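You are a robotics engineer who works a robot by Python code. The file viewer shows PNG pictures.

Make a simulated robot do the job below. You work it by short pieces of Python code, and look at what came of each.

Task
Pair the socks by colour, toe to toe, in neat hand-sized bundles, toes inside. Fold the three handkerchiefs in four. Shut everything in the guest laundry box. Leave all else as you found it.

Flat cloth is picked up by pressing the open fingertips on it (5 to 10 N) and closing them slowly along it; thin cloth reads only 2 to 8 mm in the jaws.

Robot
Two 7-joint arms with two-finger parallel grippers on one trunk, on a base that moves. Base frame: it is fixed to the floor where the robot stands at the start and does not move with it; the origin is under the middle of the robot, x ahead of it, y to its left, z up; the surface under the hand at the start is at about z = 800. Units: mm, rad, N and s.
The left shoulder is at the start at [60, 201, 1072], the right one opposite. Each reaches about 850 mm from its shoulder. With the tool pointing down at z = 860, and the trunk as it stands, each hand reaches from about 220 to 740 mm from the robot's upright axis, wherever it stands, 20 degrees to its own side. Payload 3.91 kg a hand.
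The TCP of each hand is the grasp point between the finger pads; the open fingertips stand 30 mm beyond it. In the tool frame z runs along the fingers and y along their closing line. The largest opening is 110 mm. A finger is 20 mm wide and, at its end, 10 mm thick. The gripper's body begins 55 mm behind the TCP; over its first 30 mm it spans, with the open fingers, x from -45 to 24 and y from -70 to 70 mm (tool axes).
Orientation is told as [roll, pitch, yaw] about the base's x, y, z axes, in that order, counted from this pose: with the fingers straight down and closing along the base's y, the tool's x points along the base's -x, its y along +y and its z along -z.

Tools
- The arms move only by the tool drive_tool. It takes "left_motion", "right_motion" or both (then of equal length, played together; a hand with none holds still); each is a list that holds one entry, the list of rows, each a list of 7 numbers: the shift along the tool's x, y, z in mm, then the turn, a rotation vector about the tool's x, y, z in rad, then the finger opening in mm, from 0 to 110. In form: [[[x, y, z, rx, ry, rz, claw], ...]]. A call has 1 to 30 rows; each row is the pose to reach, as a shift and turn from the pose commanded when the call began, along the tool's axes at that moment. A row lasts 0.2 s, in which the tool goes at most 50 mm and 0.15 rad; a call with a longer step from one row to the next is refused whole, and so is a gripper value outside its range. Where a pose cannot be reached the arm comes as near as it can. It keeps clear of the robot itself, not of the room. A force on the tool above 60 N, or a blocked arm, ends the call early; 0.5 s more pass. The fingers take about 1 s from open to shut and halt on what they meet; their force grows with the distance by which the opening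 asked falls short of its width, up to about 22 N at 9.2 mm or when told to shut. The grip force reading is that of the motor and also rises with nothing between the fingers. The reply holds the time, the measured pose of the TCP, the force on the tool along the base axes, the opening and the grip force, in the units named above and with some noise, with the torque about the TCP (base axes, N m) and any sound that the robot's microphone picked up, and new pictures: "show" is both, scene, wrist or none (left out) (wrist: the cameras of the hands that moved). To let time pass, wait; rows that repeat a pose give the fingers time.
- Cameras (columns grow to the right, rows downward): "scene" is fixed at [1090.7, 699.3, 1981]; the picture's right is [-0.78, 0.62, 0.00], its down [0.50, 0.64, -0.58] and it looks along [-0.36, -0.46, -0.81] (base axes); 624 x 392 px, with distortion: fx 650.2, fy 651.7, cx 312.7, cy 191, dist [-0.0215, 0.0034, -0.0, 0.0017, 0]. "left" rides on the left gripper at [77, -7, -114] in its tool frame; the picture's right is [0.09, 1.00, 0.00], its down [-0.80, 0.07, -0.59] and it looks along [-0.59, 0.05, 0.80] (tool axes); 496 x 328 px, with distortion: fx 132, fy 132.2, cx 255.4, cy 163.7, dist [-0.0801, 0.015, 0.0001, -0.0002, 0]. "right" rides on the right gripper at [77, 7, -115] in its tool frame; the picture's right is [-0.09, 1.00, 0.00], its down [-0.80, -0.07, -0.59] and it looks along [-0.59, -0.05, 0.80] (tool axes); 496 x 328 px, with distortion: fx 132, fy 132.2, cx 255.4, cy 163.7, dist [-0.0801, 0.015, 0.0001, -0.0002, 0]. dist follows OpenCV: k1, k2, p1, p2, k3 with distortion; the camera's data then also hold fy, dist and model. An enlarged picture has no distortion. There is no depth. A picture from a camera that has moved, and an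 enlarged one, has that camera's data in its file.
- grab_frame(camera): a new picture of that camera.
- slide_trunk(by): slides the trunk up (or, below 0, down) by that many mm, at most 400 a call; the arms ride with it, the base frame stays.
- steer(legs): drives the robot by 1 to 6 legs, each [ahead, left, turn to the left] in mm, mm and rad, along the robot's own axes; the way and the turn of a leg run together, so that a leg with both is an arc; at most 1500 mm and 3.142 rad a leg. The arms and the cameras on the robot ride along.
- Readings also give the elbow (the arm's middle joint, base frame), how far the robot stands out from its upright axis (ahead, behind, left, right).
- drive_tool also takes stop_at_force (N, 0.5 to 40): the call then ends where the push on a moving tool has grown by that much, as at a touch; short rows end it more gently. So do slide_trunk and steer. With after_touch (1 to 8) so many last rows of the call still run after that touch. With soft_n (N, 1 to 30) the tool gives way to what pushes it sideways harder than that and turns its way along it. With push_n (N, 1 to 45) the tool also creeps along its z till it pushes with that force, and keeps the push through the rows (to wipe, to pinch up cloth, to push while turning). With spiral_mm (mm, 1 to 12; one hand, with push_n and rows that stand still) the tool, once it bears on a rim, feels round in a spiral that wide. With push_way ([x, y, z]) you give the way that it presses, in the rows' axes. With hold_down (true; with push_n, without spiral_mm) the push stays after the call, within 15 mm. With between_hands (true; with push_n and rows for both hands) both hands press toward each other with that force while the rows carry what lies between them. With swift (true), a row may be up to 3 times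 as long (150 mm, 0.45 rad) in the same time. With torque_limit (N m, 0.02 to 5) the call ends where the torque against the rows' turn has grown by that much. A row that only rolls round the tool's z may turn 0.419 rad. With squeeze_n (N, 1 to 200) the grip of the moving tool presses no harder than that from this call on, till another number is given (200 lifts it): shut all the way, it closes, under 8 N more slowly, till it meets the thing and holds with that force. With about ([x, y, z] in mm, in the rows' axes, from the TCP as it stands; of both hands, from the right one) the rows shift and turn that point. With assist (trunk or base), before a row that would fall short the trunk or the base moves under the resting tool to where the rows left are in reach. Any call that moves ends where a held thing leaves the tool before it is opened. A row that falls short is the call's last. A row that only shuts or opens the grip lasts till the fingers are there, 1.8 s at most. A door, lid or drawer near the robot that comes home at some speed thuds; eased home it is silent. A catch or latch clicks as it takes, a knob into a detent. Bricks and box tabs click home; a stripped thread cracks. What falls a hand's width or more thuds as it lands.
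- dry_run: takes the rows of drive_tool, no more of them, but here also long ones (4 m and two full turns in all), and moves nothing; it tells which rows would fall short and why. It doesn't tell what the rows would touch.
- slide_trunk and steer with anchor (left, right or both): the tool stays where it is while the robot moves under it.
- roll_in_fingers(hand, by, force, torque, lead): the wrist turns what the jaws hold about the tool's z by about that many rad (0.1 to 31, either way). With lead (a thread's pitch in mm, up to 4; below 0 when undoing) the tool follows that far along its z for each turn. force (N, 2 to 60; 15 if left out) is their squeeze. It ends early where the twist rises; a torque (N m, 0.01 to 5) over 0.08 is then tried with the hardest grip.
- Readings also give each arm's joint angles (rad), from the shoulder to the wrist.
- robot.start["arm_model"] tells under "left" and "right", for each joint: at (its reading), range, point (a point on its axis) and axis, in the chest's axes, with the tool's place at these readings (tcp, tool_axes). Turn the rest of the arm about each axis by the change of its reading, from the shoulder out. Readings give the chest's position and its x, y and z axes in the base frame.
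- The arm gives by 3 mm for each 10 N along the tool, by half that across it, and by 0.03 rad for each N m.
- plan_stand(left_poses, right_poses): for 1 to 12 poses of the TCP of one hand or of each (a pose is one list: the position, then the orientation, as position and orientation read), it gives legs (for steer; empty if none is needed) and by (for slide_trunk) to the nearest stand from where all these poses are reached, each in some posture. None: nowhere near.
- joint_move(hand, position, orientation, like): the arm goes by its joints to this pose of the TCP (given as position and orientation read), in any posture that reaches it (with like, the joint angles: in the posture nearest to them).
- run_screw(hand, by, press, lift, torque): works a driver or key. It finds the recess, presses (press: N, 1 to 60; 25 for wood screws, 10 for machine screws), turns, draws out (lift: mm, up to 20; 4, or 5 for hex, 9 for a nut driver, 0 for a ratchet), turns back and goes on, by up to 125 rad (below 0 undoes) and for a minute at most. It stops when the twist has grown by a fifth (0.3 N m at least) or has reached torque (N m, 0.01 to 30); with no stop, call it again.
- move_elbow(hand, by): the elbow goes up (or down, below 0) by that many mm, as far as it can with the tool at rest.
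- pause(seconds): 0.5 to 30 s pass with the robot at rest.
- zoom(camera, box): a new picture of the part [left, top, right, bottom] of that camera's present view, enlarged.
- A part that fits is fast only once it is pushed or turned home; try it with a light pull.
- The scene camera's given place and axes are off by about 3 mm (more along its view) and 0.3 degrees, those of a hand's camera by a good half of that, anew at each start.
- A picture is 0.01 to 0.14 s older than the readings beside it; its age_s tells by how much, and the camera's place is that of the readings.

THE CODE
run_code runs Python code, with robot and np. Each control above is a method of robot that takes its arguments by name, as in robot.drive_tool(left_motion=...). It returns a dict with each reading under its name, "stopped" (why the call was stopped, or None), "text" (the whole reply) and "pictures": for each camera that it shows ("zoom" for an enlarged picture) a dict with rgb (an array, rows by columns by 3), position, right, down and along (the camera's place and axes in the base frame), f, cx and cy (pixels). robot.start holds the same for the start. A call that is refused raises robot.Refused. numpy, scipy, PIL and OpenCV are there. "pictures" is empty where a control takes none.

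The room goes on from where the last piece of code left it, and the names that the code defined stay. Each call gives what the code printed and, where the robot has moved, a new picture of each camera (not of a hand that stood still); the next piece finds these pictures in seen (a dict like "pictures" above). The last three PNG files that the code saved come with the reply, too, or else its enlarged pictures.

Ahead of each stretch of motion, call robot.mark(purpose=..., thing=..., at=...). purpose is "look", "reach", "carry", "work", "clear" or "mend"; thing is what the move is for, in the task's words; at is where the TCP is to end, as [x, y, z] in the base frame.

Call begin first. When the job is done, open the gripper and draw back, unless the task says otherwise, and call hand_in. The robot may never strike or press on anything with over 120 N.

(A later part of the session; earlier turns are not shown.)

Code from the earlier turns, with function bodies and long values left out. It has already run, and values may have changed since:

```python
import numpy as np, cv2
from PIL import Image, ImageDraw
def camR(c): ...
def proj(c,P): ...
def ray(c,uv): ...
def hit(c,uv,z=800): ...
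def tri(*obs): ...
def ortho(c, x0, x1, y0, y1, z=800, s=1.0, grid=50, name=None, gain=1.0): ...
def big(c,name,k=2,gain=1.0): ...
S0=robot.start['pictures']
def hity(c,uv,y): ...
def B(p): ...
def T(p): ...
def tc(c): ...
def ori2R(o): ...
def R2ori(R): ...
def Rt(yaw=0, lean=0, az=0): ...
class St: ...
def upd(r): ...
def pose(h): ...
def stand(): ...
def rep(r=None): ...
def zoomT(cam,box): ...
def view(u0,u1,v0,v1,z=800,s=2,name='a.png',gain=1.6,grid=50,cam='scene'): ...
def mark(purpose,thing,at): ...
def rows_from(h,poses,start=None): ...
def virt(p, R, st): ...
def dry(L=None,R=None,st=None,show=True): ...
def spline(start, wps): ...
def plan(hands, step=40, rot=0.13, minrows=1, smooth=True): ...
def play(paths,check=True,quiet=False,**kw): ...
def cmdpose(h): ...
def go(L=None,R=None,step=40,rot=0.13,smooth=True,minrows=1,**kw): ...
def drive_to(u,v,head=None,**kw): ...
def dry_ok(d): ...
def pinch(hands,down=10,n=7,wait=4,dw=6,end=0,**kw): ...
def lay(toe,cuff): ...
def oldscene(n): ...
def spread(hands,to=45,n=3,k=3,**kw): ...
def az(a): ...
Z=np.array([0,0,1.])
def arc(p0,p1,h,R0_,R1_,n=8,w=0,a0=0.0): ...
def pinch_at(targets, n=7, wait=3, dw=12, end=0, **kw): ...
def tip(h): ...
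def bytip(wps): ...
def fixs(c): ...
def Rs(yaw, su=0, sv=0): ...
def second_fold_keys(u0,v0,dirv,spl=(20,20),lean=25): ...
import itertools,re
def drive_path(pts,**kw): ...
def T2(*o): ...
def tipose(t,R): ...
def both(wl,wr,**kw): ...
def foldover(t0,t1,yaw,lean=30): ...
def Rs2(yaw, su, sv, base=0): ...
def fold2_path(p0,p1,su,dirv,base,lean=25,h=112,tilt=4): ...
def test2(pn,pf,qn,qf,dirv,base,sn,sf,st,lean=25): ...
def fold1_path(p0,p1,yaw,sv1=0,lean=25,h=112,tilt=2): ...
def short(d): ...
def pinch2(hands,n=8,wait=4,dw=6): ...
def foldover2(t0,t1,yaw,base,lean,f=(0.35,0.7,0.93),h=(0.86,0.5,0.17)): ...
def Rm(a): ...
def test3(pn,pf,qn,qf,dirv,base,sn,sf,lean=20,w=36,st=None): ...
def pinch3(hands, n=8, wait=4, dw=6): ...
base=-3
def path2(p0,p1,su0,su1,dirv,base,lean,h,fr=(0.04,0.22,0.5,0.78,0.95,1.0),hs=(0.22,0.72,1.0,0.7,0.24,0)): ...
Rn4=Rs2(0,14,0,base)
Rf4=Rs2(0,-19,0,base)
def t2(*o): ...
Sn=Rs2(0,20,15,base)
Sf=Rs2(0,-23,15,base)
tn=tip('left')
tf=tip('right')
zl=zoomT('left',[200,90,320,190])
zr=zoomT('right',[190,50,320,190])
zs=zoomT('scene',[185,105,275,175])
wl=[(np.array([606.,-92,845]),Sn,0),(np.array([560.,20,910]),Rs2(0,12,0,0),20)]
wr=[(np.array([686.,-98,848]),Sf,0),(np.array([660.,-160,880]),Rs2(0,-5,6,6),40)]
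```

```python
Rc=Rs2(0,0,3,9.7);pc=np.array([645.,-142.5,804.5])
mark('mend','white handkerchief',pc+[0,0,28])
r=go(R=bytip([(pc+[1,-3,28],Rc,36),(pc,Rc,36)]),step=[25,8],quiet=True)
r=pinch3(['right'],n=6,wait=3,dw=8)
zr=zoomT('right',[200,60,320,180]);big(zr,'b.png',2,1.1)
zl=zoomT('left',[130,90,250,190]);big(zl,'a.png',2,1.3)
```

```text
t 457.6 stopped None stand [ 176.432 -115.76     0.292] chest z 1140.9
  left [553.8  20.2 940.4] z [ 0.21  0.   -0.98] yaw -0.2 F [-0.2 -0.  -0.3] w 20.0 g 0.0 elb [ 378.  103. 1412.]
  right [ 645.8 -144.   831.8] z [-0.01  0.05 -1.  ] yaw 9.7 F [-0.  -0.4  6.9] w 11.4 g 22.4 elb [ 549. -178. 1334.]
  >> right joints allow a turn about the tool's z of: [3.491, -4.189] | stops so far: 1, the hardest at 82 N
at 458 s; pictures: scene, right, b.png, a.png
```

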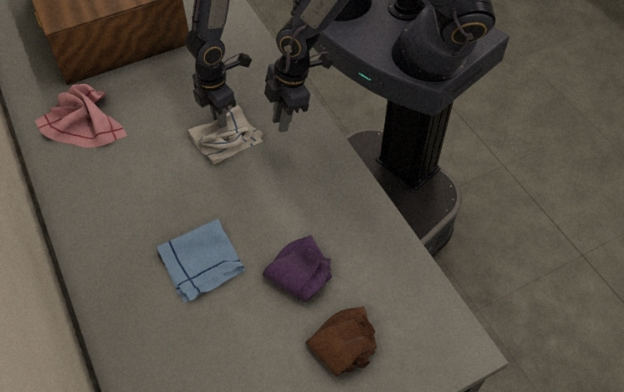

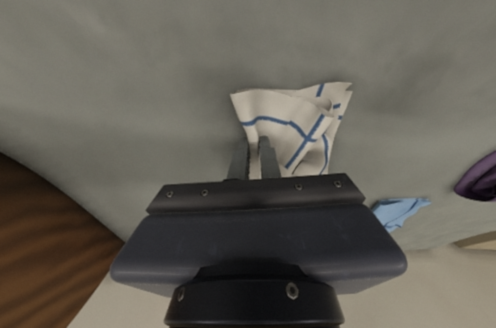

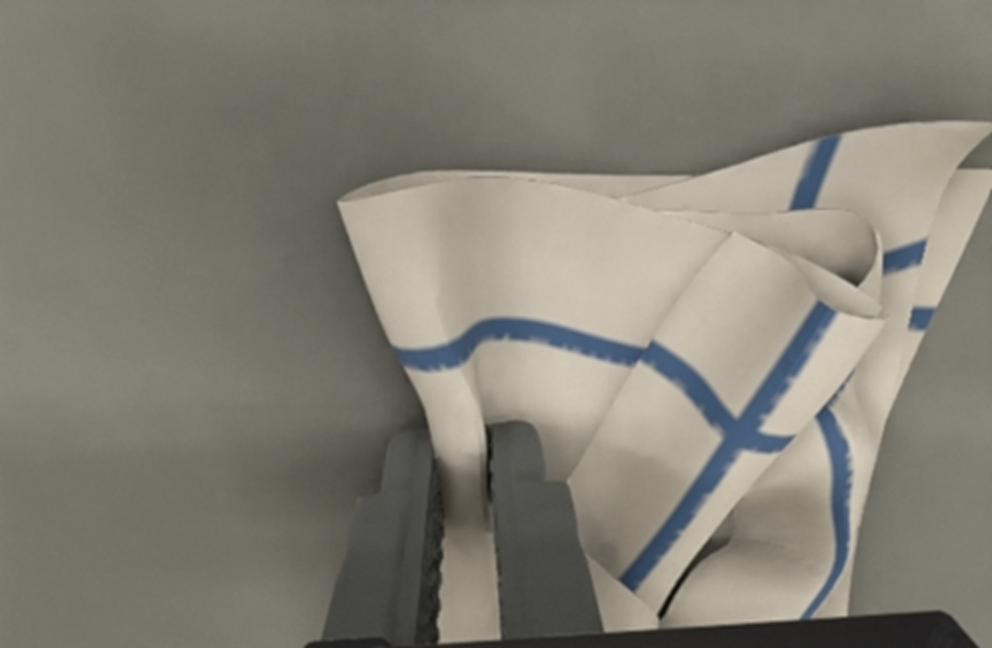

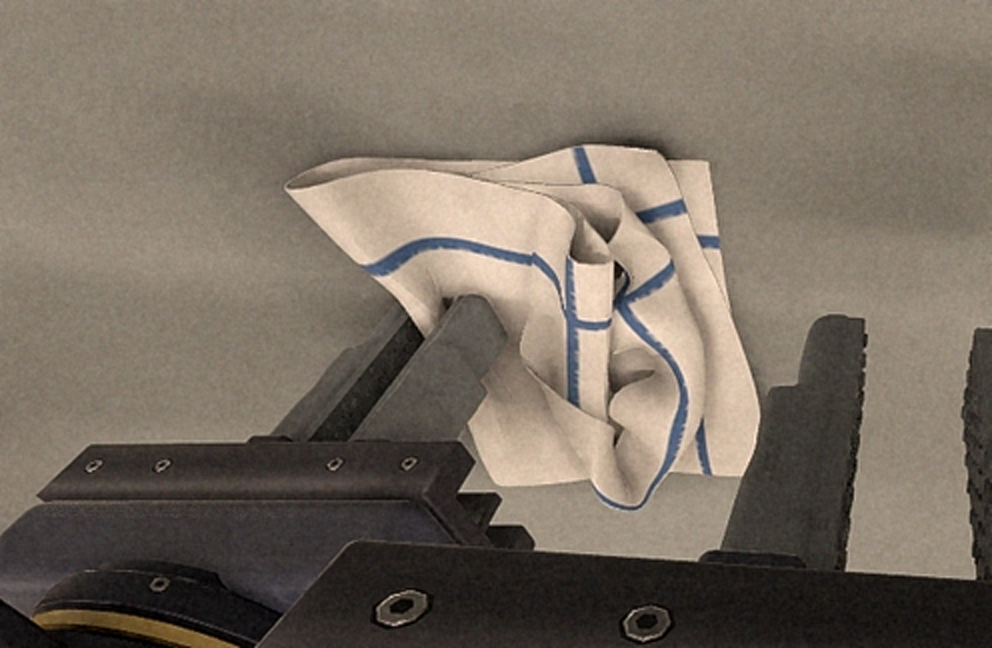

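```python
mark('mend','white handkerchief',[640,-110,1020])
r=go(R=bytip([(pc+[0,3,20],Rc,0),(np.array([642.,-125,880]),Rs2(0,0,0,5),0),(np.array([640.,-110,990]),Rs2(0,0,0,0),0)]),step=[10,25,30])
zs=zoomT('scene',[150,20,290,170]);big(zs,'c.png',2,1.2)
zr=zoomT('right',[190,60,330,190]);big(zr,'b.png',2,1.1)
```

```text
t 460.3 stopped None stand [ 176.432 -115.76     0.292] chest z 1140.9
  left [553.9  20.3 940.3] z [ 0.21  0.   -0.98] yaw -0.2 F [-0.2  0.2 -0.4] w 20.0 g 0.1 elb [ 378.  103. 1412.]
  right [ 639.9 -109.4 1019.5] z [-0. -0. -1.] yaw 0.0 F [-0.   0.1 -0.3] w 10.9 g 21.5 elb [ 418. -179. 1436.]
  >> right joints allow a turn about the tool's z of: [3.316, -4.189] | stops so far: 1, the hardest at 82 N
at 462 s; pictures: scene, right, c.png, b.png
```

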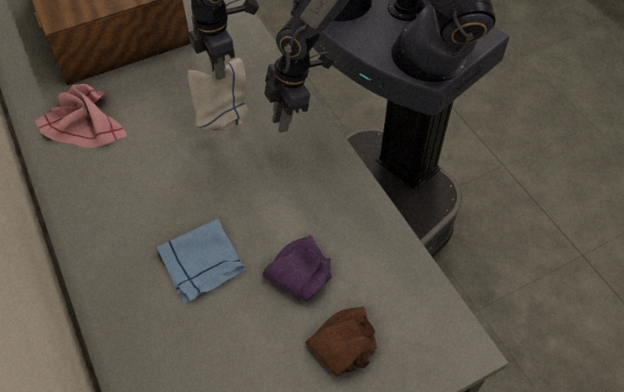

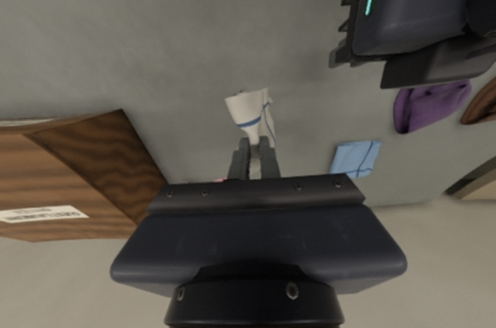

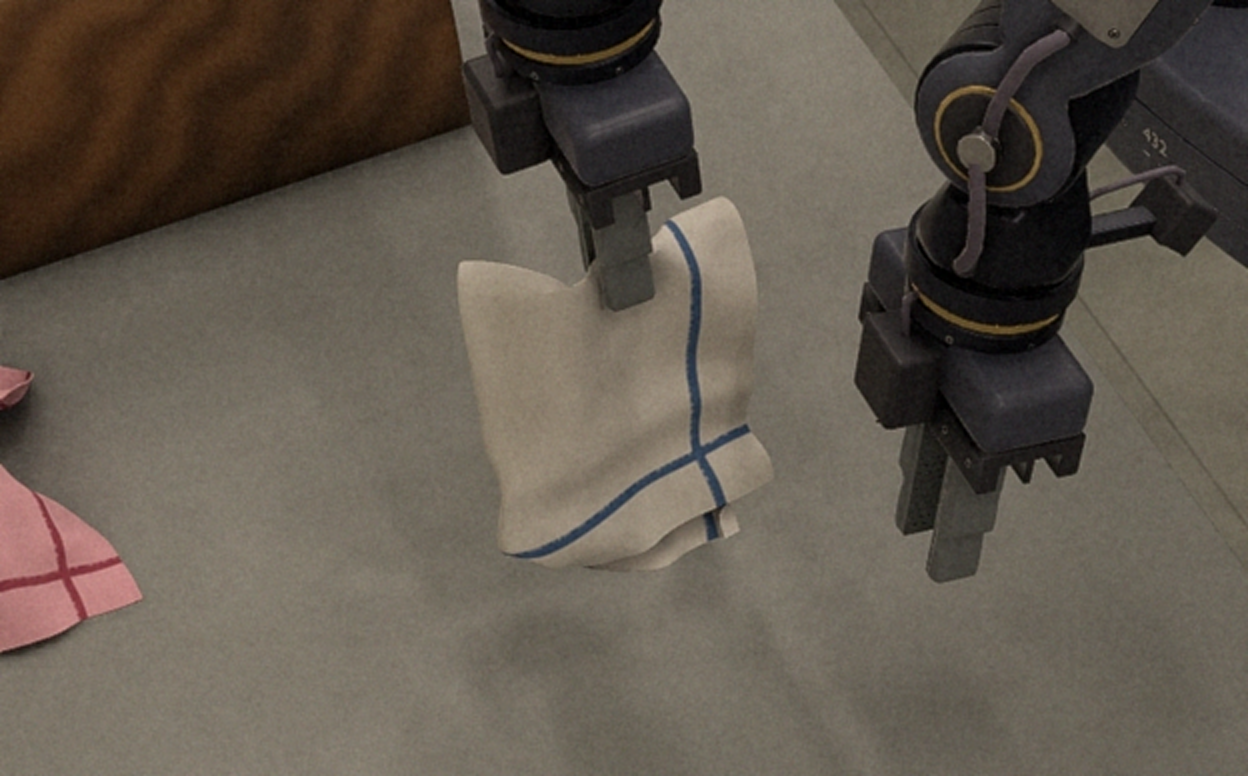

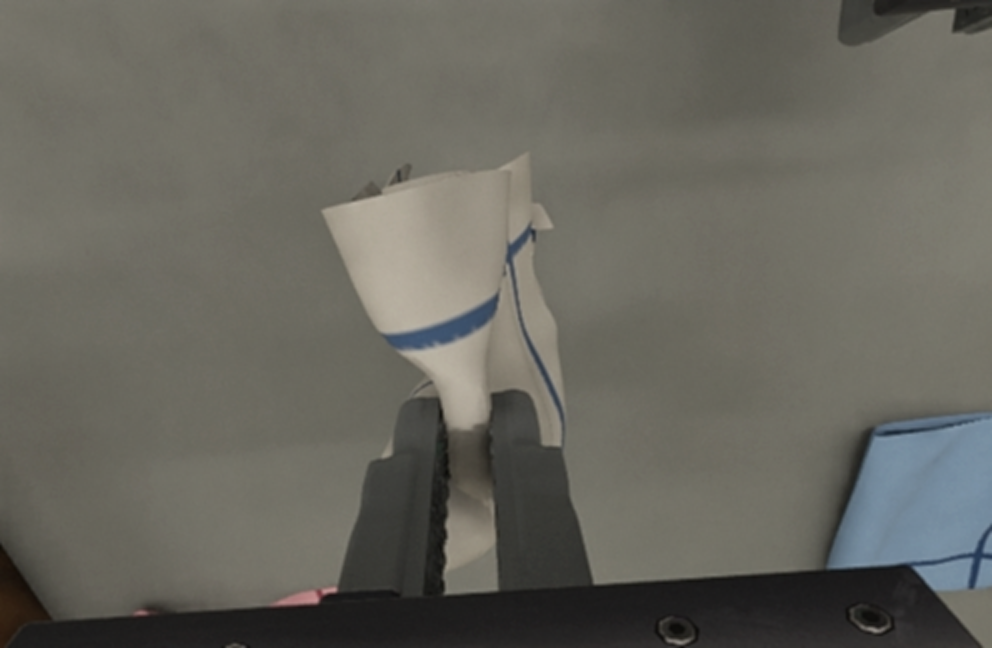

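```python
cl=tc(robot.grab_frame(camera='left')['pictures']['left']);big(cl,'l.png',2,1.2)
zl=zoomT('left',[60,110,220,300]);big(zl,'a.png',2,1.3)
zs2=zoomT('scene',[185,90,260,140]);big(zs2,'c.png',2,1.3)
```

```text
at 462 s; pictures: l.png, a.png, c.png
```

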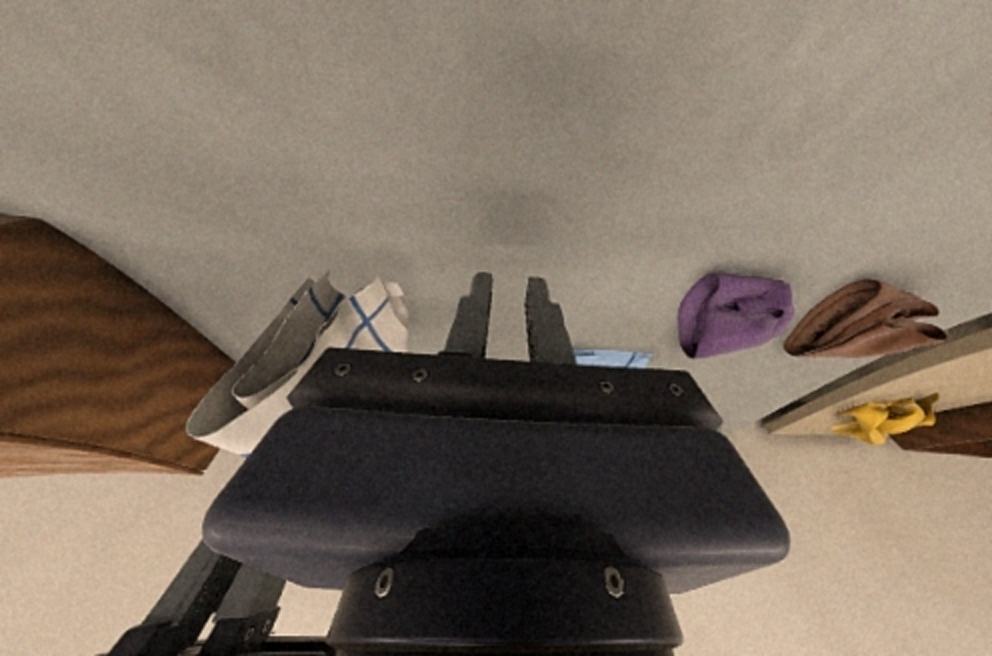

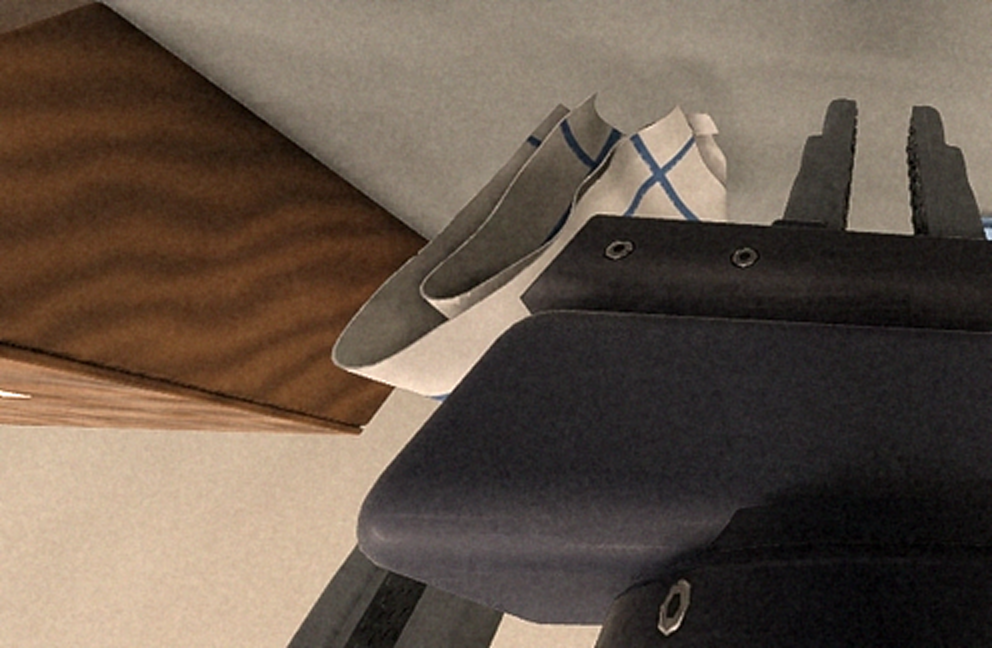

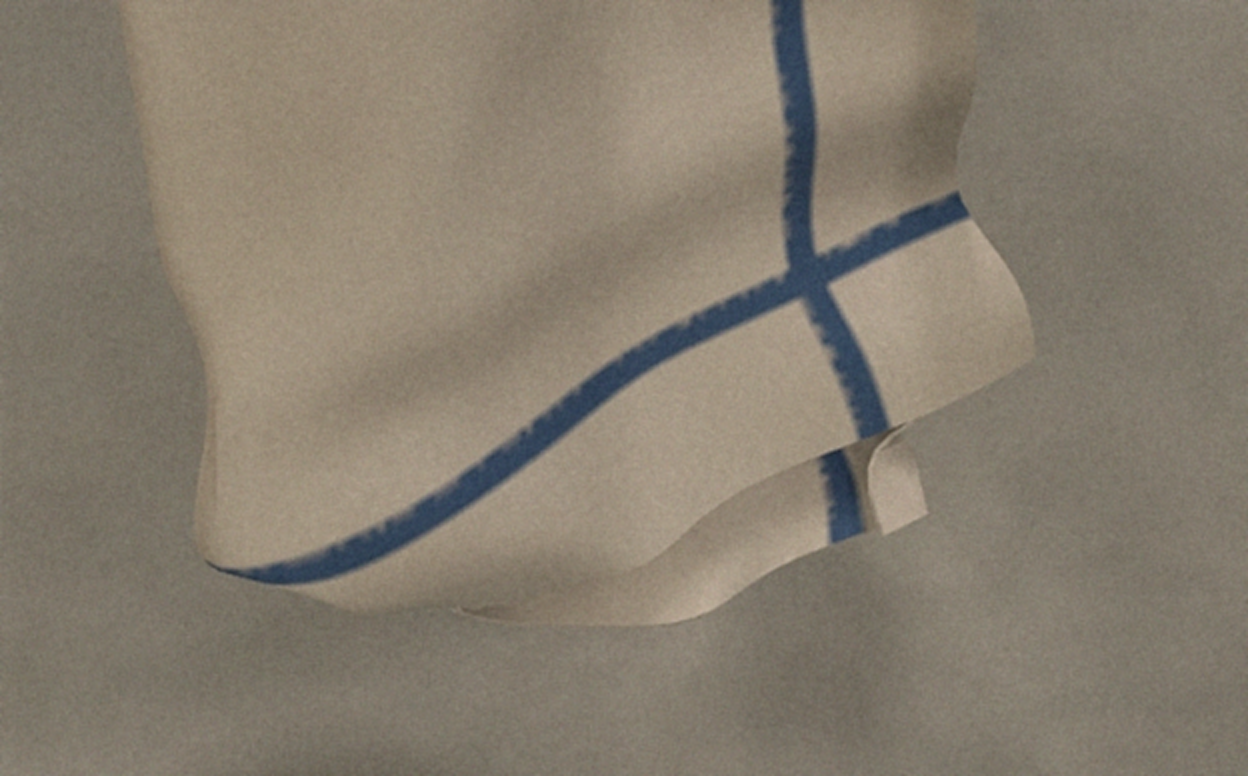

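```python
mark('mend','white handkerchief',[620,-285,838])
w=[(np.array([632.,-104,962]),Rs(0,0,3),0),(np.array([626.,-128,932]),Rs(0,0,10),0),(np.array([622.,-178,895]),Rs(0,0,22),0),(np.array([620.,-228,852]),Rs(0,0,34),0),(np.array([620.,-262,820]),Rs(0,0,40),0),(np.array([620.,-270,814]),Rs(0,0,40),0)]
r=go(R=bytip(w),step=[20,18,20,20,16,10])
view(520,760,-330,-60,803,3,'w2.png',1.0);
zr=zoomT('right',[220,50,380,200]);big(zr,'b.png',2,1.1)
```

```text
t 465.7 stopped None stand [ 176.295 -115.583    0.294] chest z 1140.1
  left [553.8  20.9 940.2] z [ 0.21  0.   -0.98] yaw -0.2 F [-0.2  0.1 -0.2] w 20.0 g 0.1 elb [ 378.  104. 1412.]
  right [ 620.5 -288.5  837.8] z [-0.    0.64 -0.76] yaw 0.5 F [-0.3  0.3 -0.2] w 10.9 g 22.1 elb [ 540. -463. 1294.]
  >> right joints allow a turn about the tool's z of: [4.538, -3.316] | the right wrist leant on something, up to 13 N | stops so far: 1, the hardest at 82 N
at 466 s; pictures: scene, right, w2.png, b.png
```

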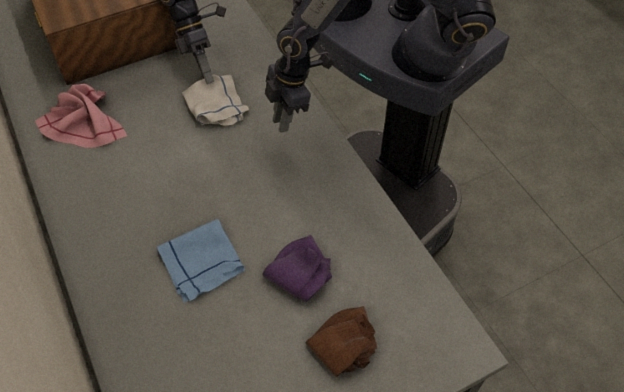

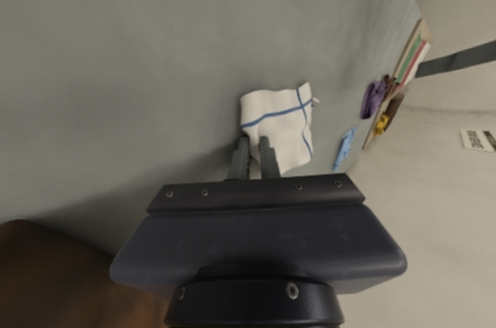

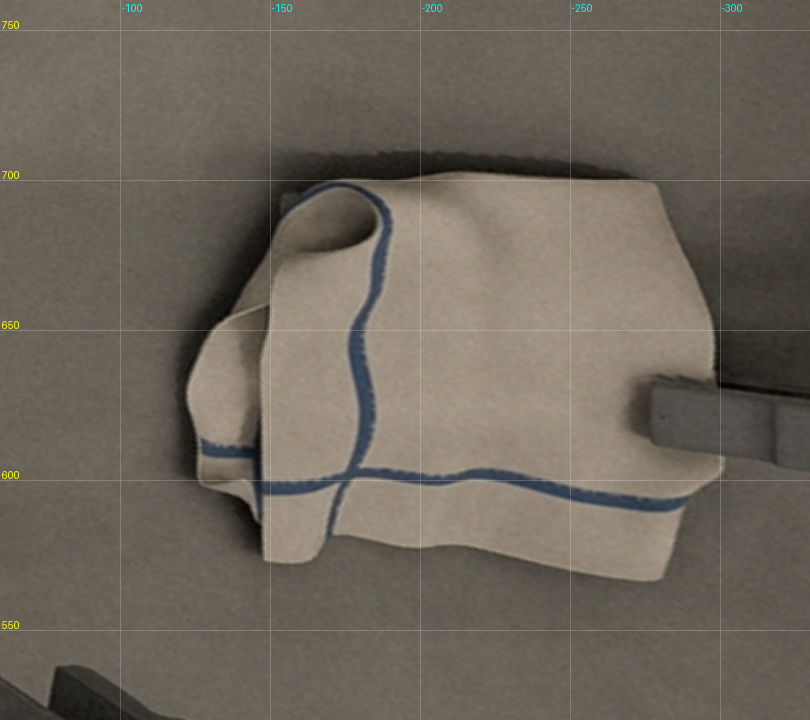

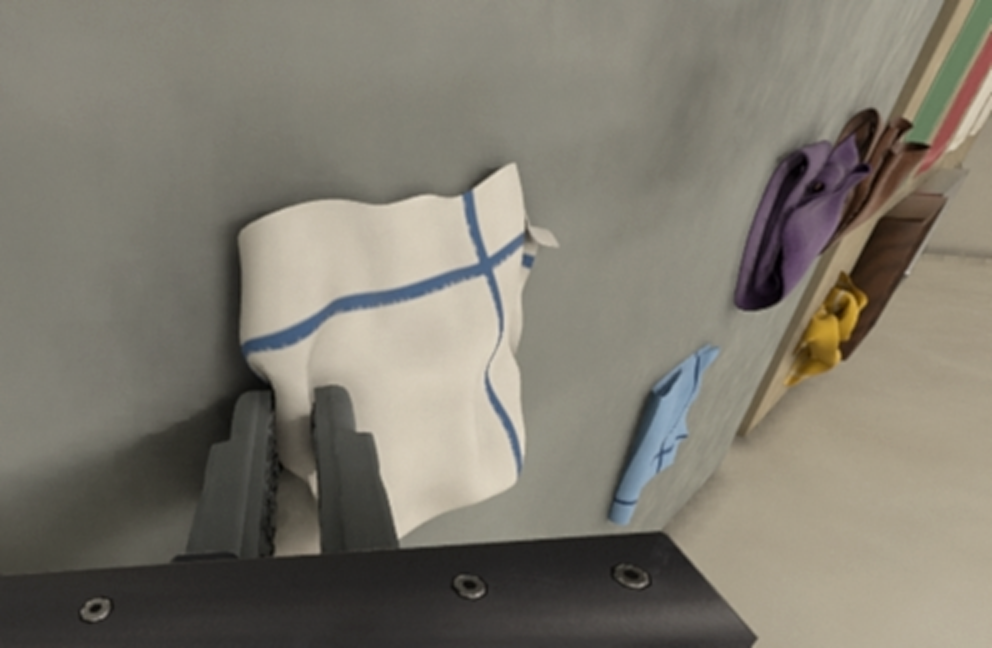

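```python
mark('clear','white handkerchief',[640,-275,930])
r=go(R=bytip([(np.array([620.,-268,815]),Rs(0,0,28),10),(np.array([620.,-272,820]),Rs(0,0,20),32),(np.array([622.,-280,850]),Rs(0,0,10),32),(np.array([640.,-280,900]),Rs(0,0,0),32)]),step=[10,8,20,30],rot=0.08)
view(520,760,-330,-60,803,3,'w2.png',1.0);
view(540,1060,-560,-150,800,2,'w1.png',1.3);
s0=tc(S0['scene']);ortho(s0,540,1060,-560,-150,z=800,s=2,name='w0.png',gain=1.3);
```

```text
t 468.0 stopped None stand [ 176.413 -115.662    0.292] chest z 1139.8
  left [554.2  20.  940.2] z [ 0.21  0.   -0.98] yaw -0.2 F [-0.5 -0.1 -0.3] w 20.0 g 0.2 elb [ 378.  103. 1412.]
  right [ 640.  -281.6  929.9] z [-0. -0. -1.] yaw -0.2 F [0.3 0.3 0. ] w 31.7 g 0.1 elb [ 493. -237. 1409.]
  >> right joints allow a turn about the tool's z of: [3.84, -3.84] | the right wrist leant on something, up to 12 N | stops so far: 1, the hardest at 82 N
at 468 s; pictures: scene, right, w2.png, w1.png, w0.png
```

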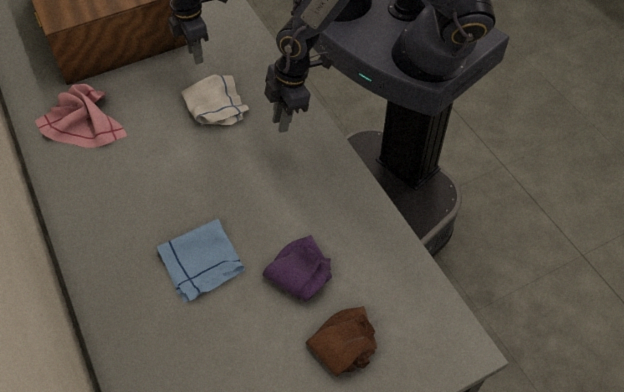

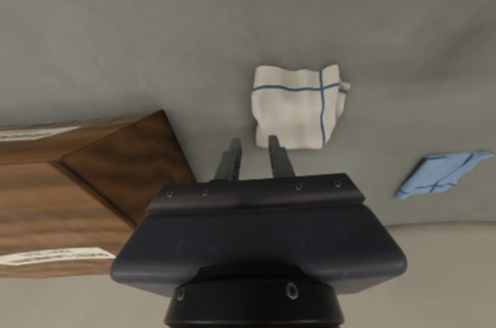

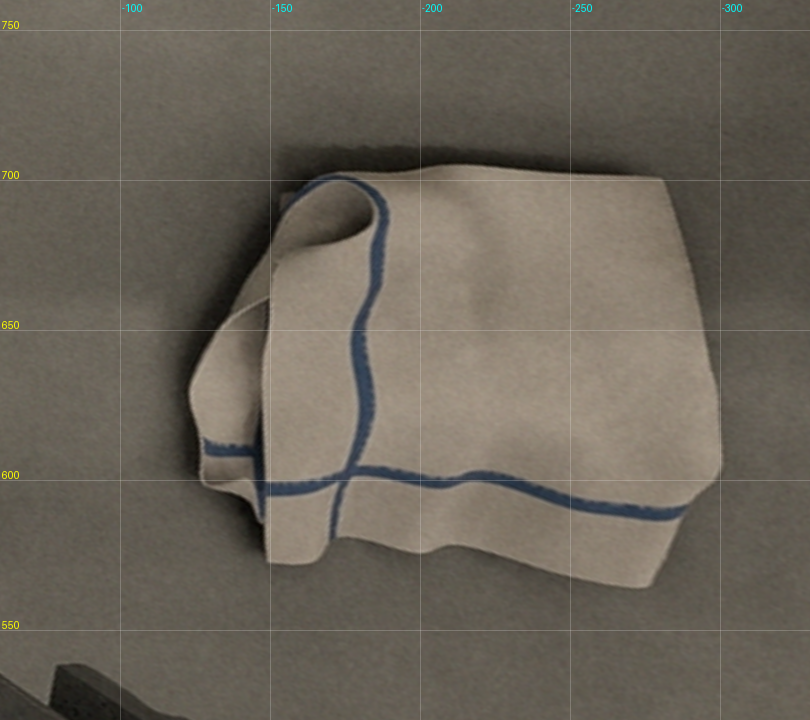

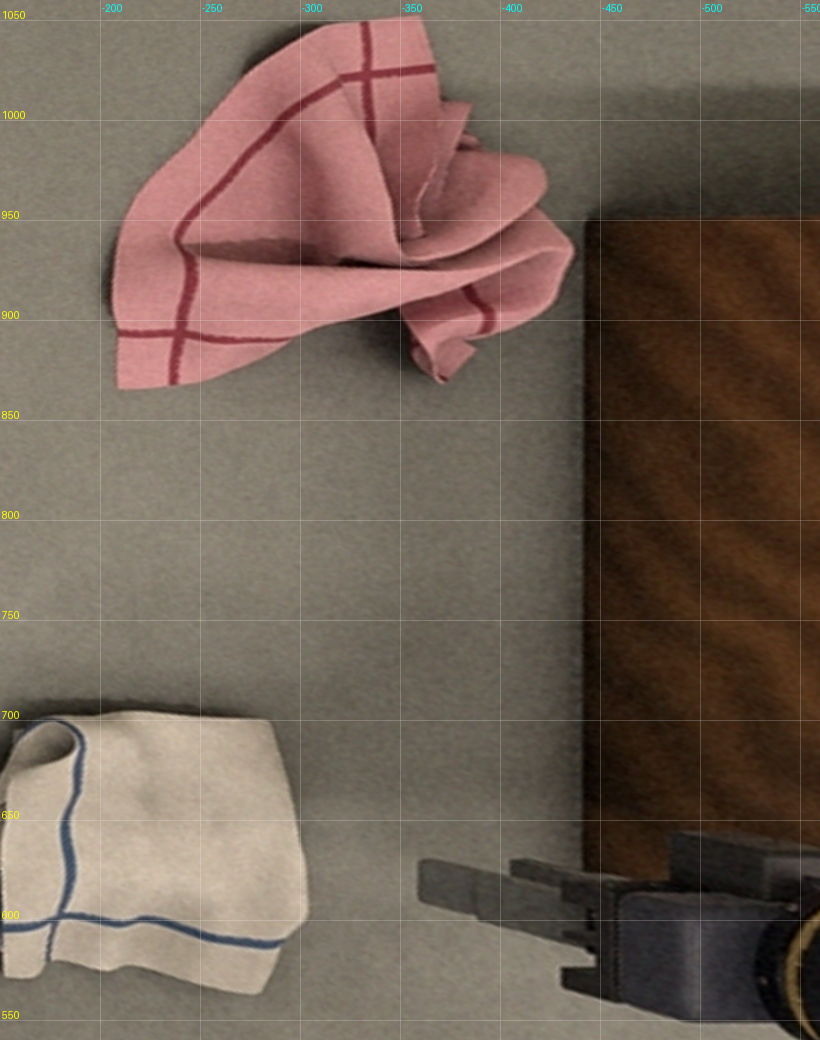

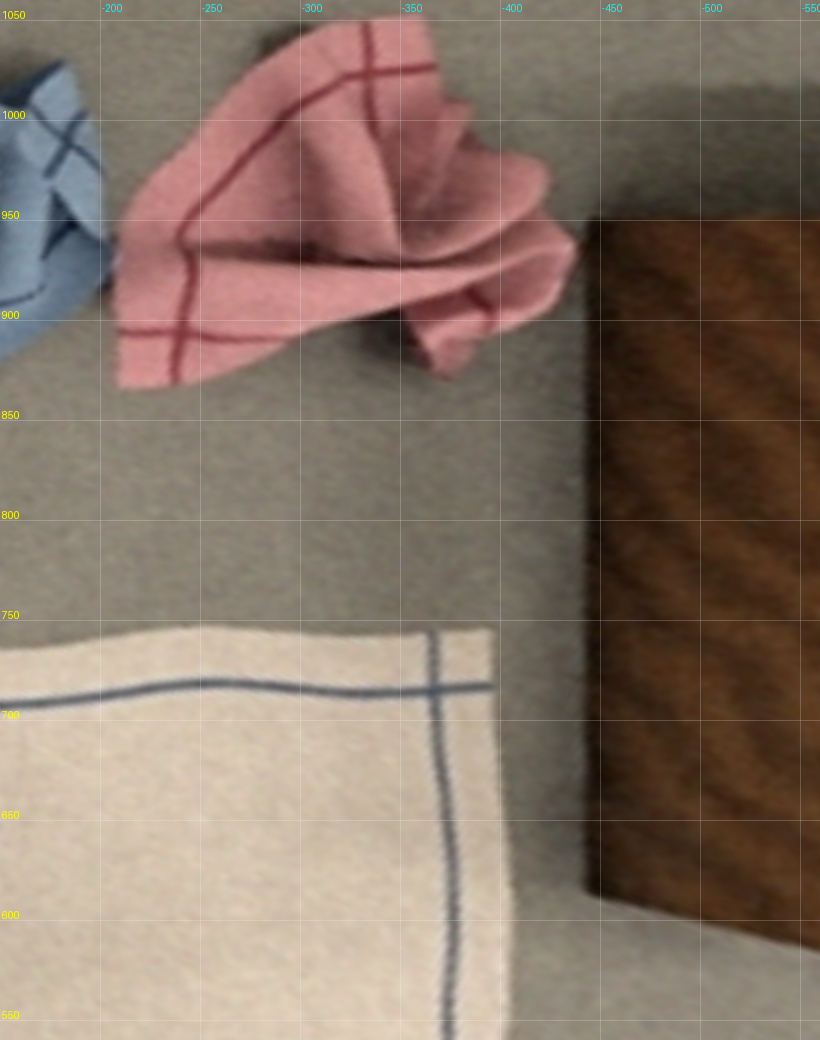

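```python
A=np.array([875.,-233,802.5]);Bp=np.array([1020.,-350,802.5])
def testpink(st,vc=-155):
    L=[(A+60*Z,Rs(0),30),(A,Rs(0),30),(A+[0,20,120],Rs(-30),0),(np.array([900.,vc+126,1125]),Rs(-90,10,0),0),(np.array([700.,vc+126,935]),Rs(-90,0,0),0),(np.array([880.,vc+126,810]),Rs(-90,10,0),0)]
    R=[(Bp+60*Z,Rs(-90),30),(Bp,Rs(-90),30),(Bp+[-30,10,120],Rs(-90,5,0),0),(np.array([900.,vc-126,1125]),Rs(-90,10,0),0),(np.array([700.,vc-126,935]),Rs(-90,0,0),0),(np.array([880.,vc-126,810]),Rs(-90,10,0),0)]
    d=dry(L=bytip(L),R=bytip(R),st=st,show=False)
    return ' | '.join(re.sub(r'; (no clear|another|the last).*','',l).replace(' hand would fall short','') for l in d['text'].split('\n'))[:300]
for st in ((340,-200,0),(340,-160,0),(340,-240,0),(320,-200,0),(340,-150,-0.1)):
    print(st,testpink(st))
```

```text
(340, -200, 0) every row is in reach
(340, -160, 0) every row is in reach
(340, -240, 0) every row is in reach
(320, -200, 0) every row is in reach
(340, -150, -0.1) every row is in reach
at 468 s; pictures: scene
```

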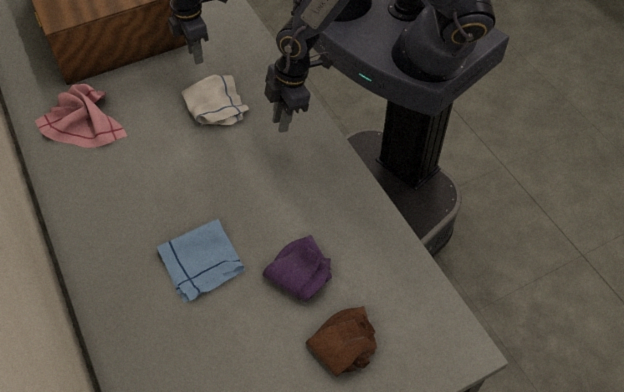

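```python
st=(340,-165,0)
pl,Rl=virt(np.array([850.,-130,965]),Rs(0),st);pr,Rr=virt(np.array([950.,-330,1035]),Rs(-80,6,0),st)
print(pl,pr)
mark('reach','pink handkerchief',[950,-330,1035])
r=go(L=[(pl,Rl,30)],R=[(pr,Rr,30)],quiet=True)
r=drive_to(*st)
```

```text
[654.74888878  64.66935231 965.        ] [ 808.08952221  -98.07784471 1035.        ]
t 472.7 stopped None stand [ 3.40809e+02 -1.61127e+02 -1.00000e-03] chest z 1140.6
  left [ 850.  -129.4  963.9] z [-0.01 -0.   -1.  ] yaw 0.0 F [ 0.   0.  -0.4] w 29.0 g 0.0 elb [ 655.   25. 1363.]
  right [ 949.6 -328.8 1032.7] z [ 0.1  -0.   -0.99] yaw -80.1 F [0.2 0.2 0. ] w 31.7 g 0.0 elb [ 644. -241. 1342.]
  >> stops so far: 1, the hardest at 82 N
at 473 s; pictures: scene, right, left
```

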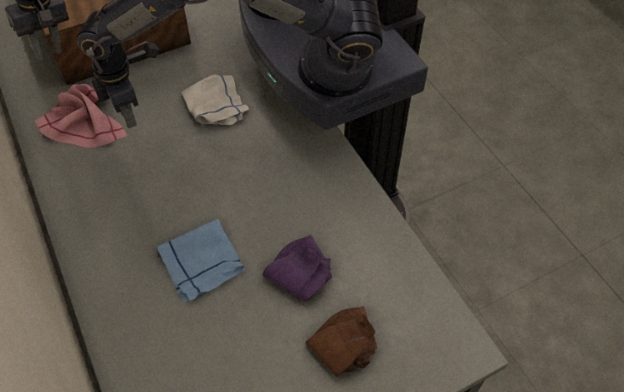

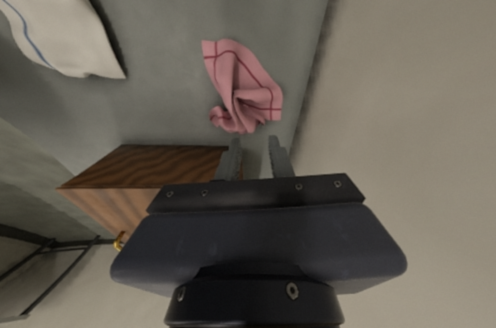

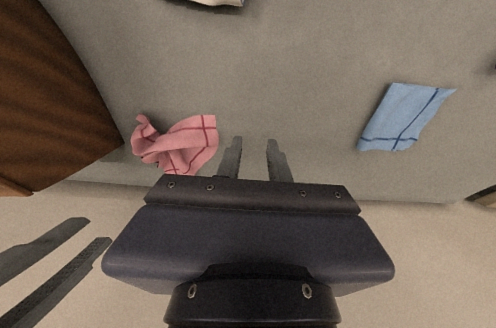

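```python
view(830,1160,-470,-170,801,3,'w1.png',1.1,cam='right');
view(830,1160,-470,-170,801,3,'w2.png',1.3,cam='left');
view(830,1160,-470,-170,801,3,'w0.png',1.3);
```

```text
at 473 s; pictures: w1.png, w2.png, w0.png
```

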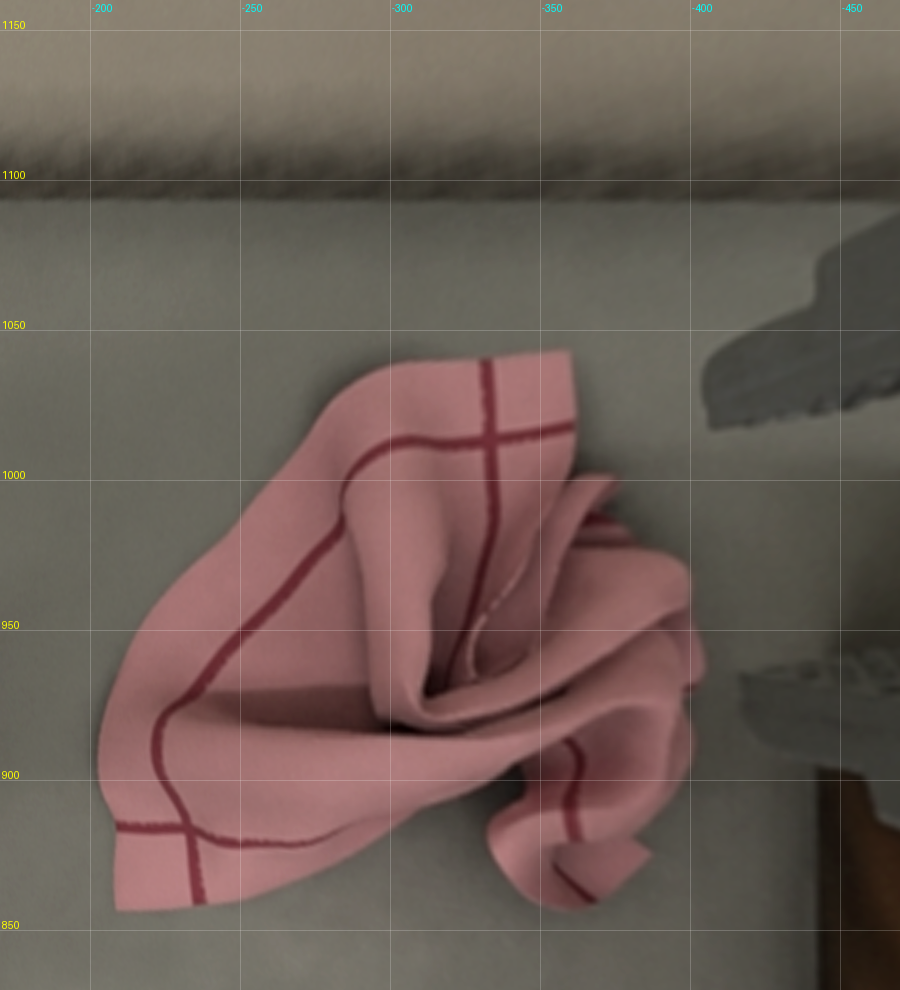

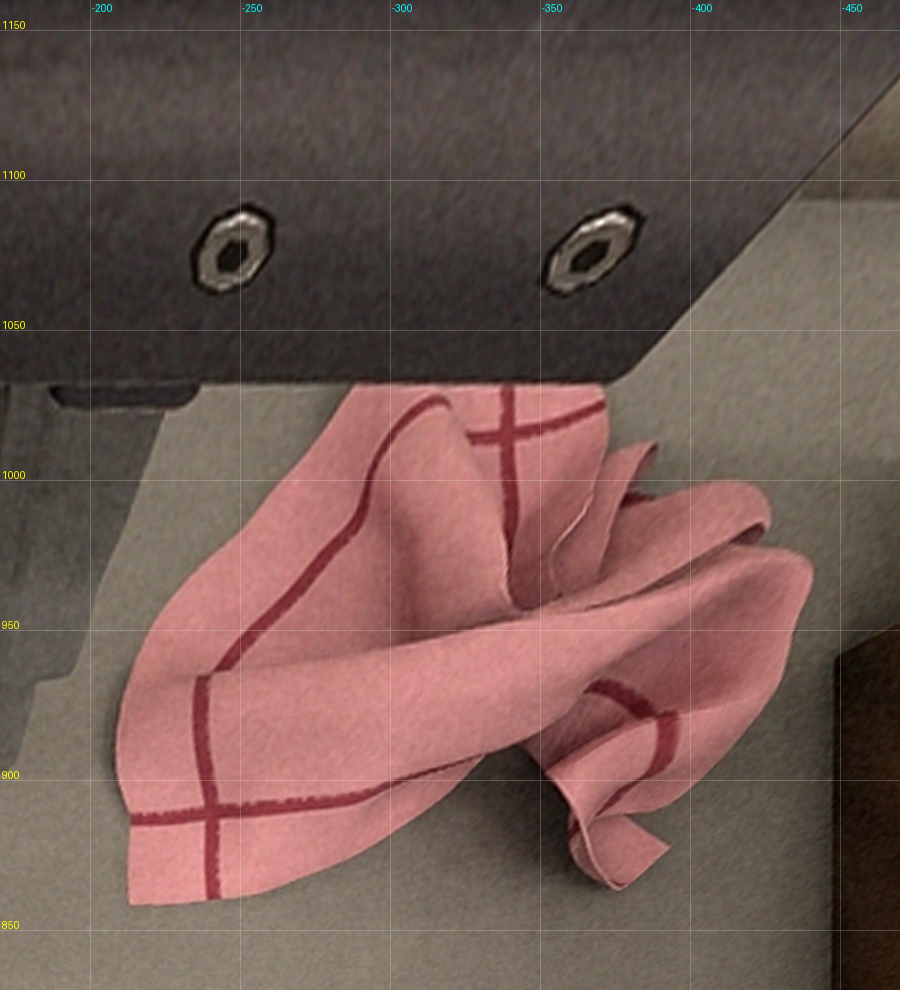

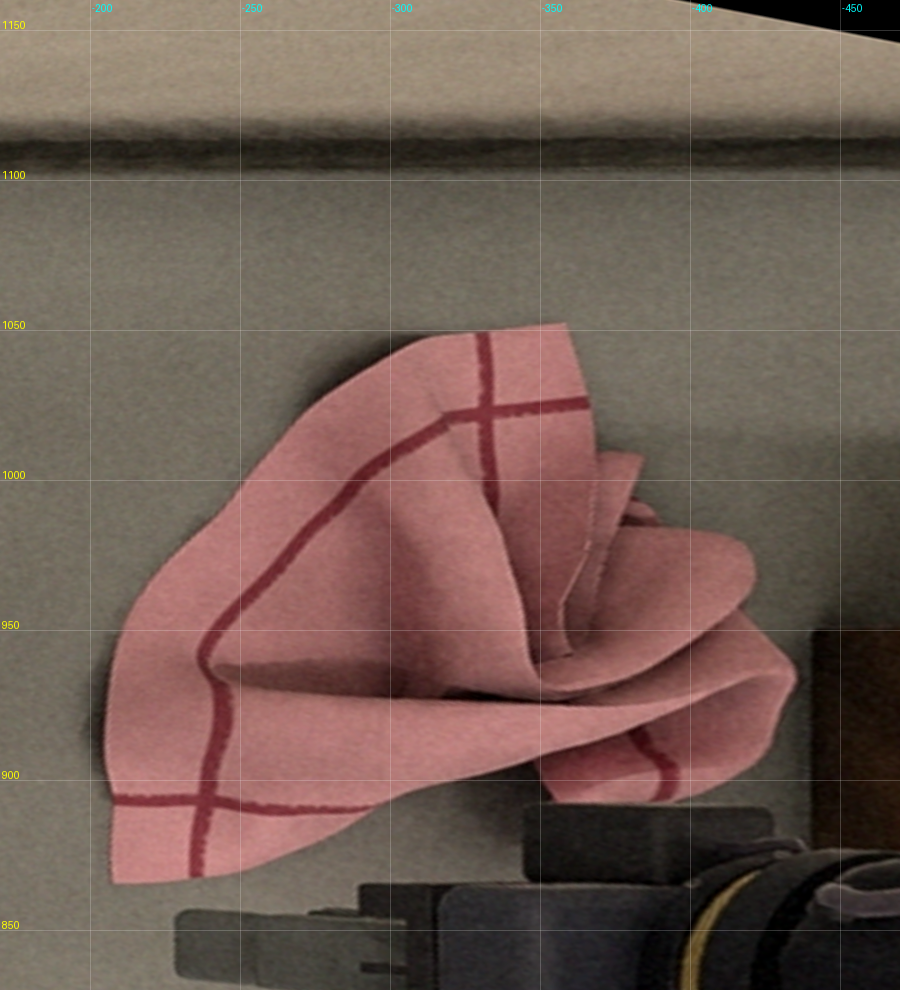

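```python
A=np.array([873.5,-233,803.]);Bp=np.array([1019.5,-346.5,803.])
RA=Rs(2);RB=Rs(-86)
mark('reach','pink handkerchief',A+[0,0,30])
r=both([(A+[-4,10,70],RA,30),(A+[0,0,22],RA,30)],[(Bp+[-14,4,90],Rs(-86,3,0),30),(Bp+[0,0,22],RB,30)],step=[35,25],quiet=True)
view(830,930,-300,-190,801,5,'a.png',1.3,cam='left');
view(970,1070,-400,-290,801,5,'b.png',1.1,cam='right');
a=Image.open('a.png');b=Image.open('b.png');c=Image.new('RGB',(a.width*2,a.height));c.paste(a,(0,0));c.paste(b,(a.width,0));c.save('c.png')
rep();print(tip('left'),tip('right'))
```

```text
t 475.3 stopped None stand [ 3.40907e+02 -1.61108e+02 -1.00000e-03] chest z 1140.6
  left [ 873.8 -233.   855.6] z [ 0. -0. -1.] yaw 1.8 F [-0.3  0.  -0.2] w 29.0 g 0.1 elb [ 698.  -67. 1263.]
  right [1019.9 -346.4  856.3] z [ 0. -0. -1.] yaw -86.1 F [-0.2 -0.  -0.2] w 31.7 g 0.2 elb [ 731. -294. 1177.]
  >> left joints allow a turn about the tool's z of: [4.014, -2.443] | right joints allow a turn about the tool's z of: [1.745, -4.538] | stops so far: 1, the hardest at 82 N
[ 873.83020706 -233.18647913  825.600375  ] [1019.95602084 -346.52629932  826.300135  ]
at 475 s; pictures: scene, right, left, a.png, b.png, c.png
```

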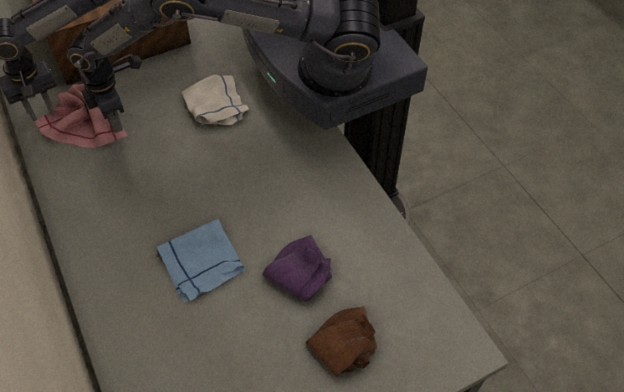

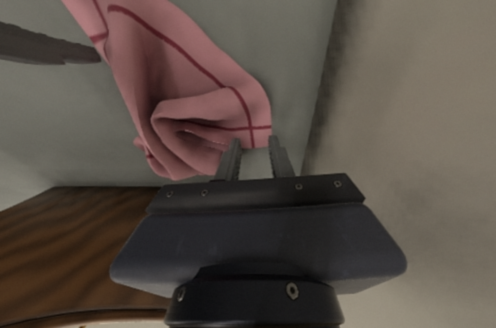

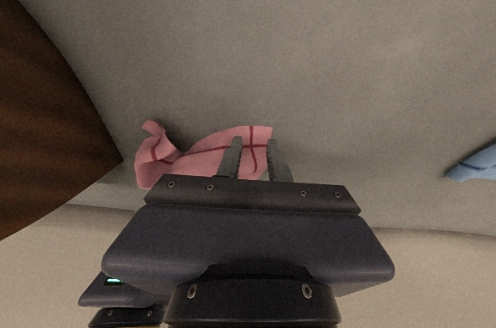

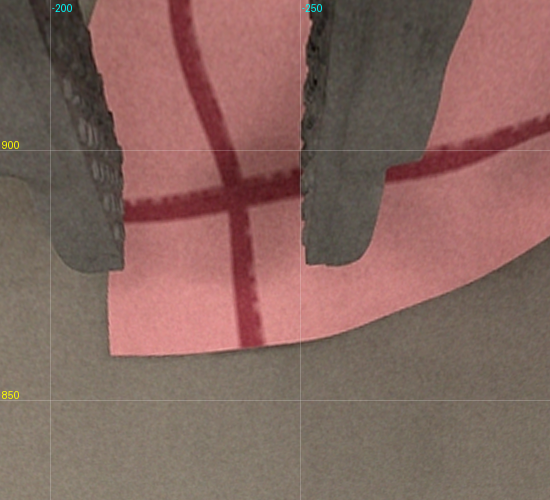

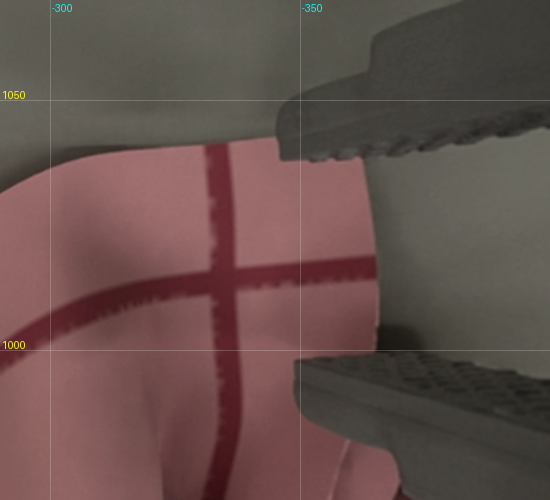

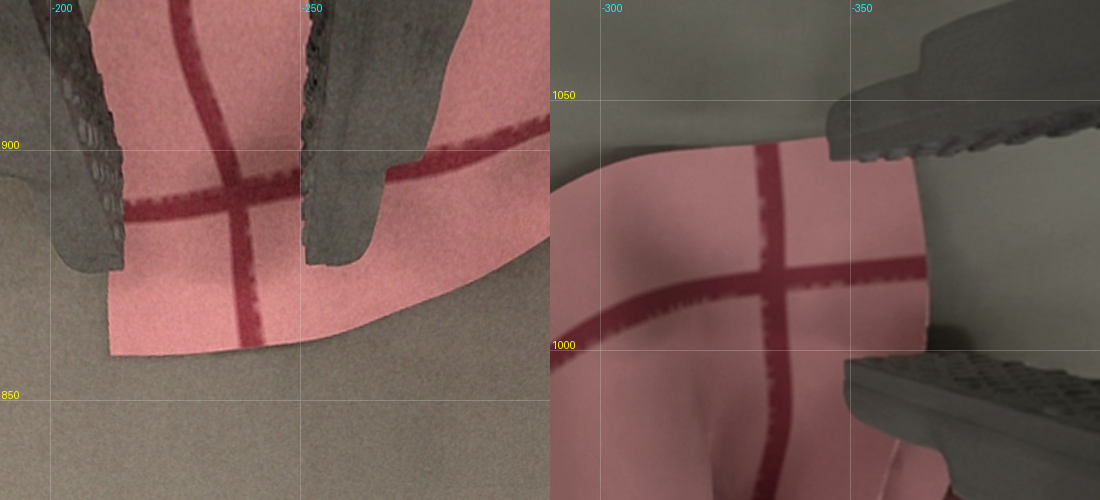

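```python
A=np.array([874.,-234.5,803.]);Bp=np.array([1018.5,-347,803.])
r=both([(A+[0,0,6],RA,30),(A,RA,30)],[(Bp+[0,0,6],RB,30),(Bp+[0,0,-0.5],RB,30)],step=[12,5],quiet=True)
mark('work','pink handkerchief',A+[0,0,28])
r=pinch3(['left','right'],n=8,wait=4,dw=6)
zl=zoomT('left',[215,105,305,165]);zr=zoomT('right',[210,105,300,165])
big(zl,'a.png',2,1.3);big(zr,'b.png',2,1.2)
```

```text
t 483.1 stopped None stand [ 3.40907e+02 -1.61108e+02 -1.00000e-03] chest z 1140.4
  left [ 874.1 -235.2  831.1] z [ 0.  0. -1.] yaw 2.4 F [-0.8  0.5 10. ] w 0.0 g 17.2 elb [ 701.  -76. 1244.]
  right [1018.2 -347.2  830.8] z [ 0.    0.01 -1.  ] yaw -86.1 F [ 0.3 -0.   6.6] w 2.1 g 22.2 elb [ 733. -295. 1158.]
  >> left joints allow a turn about the tool's z of: [4.014, -2.443] | right joints allow a turn about the tool's z of: [1.745, -4.538] | stops so far: 1, the hardest at 82 N
at 483 s; pictures: scene, right, left, a.png, b.png
```

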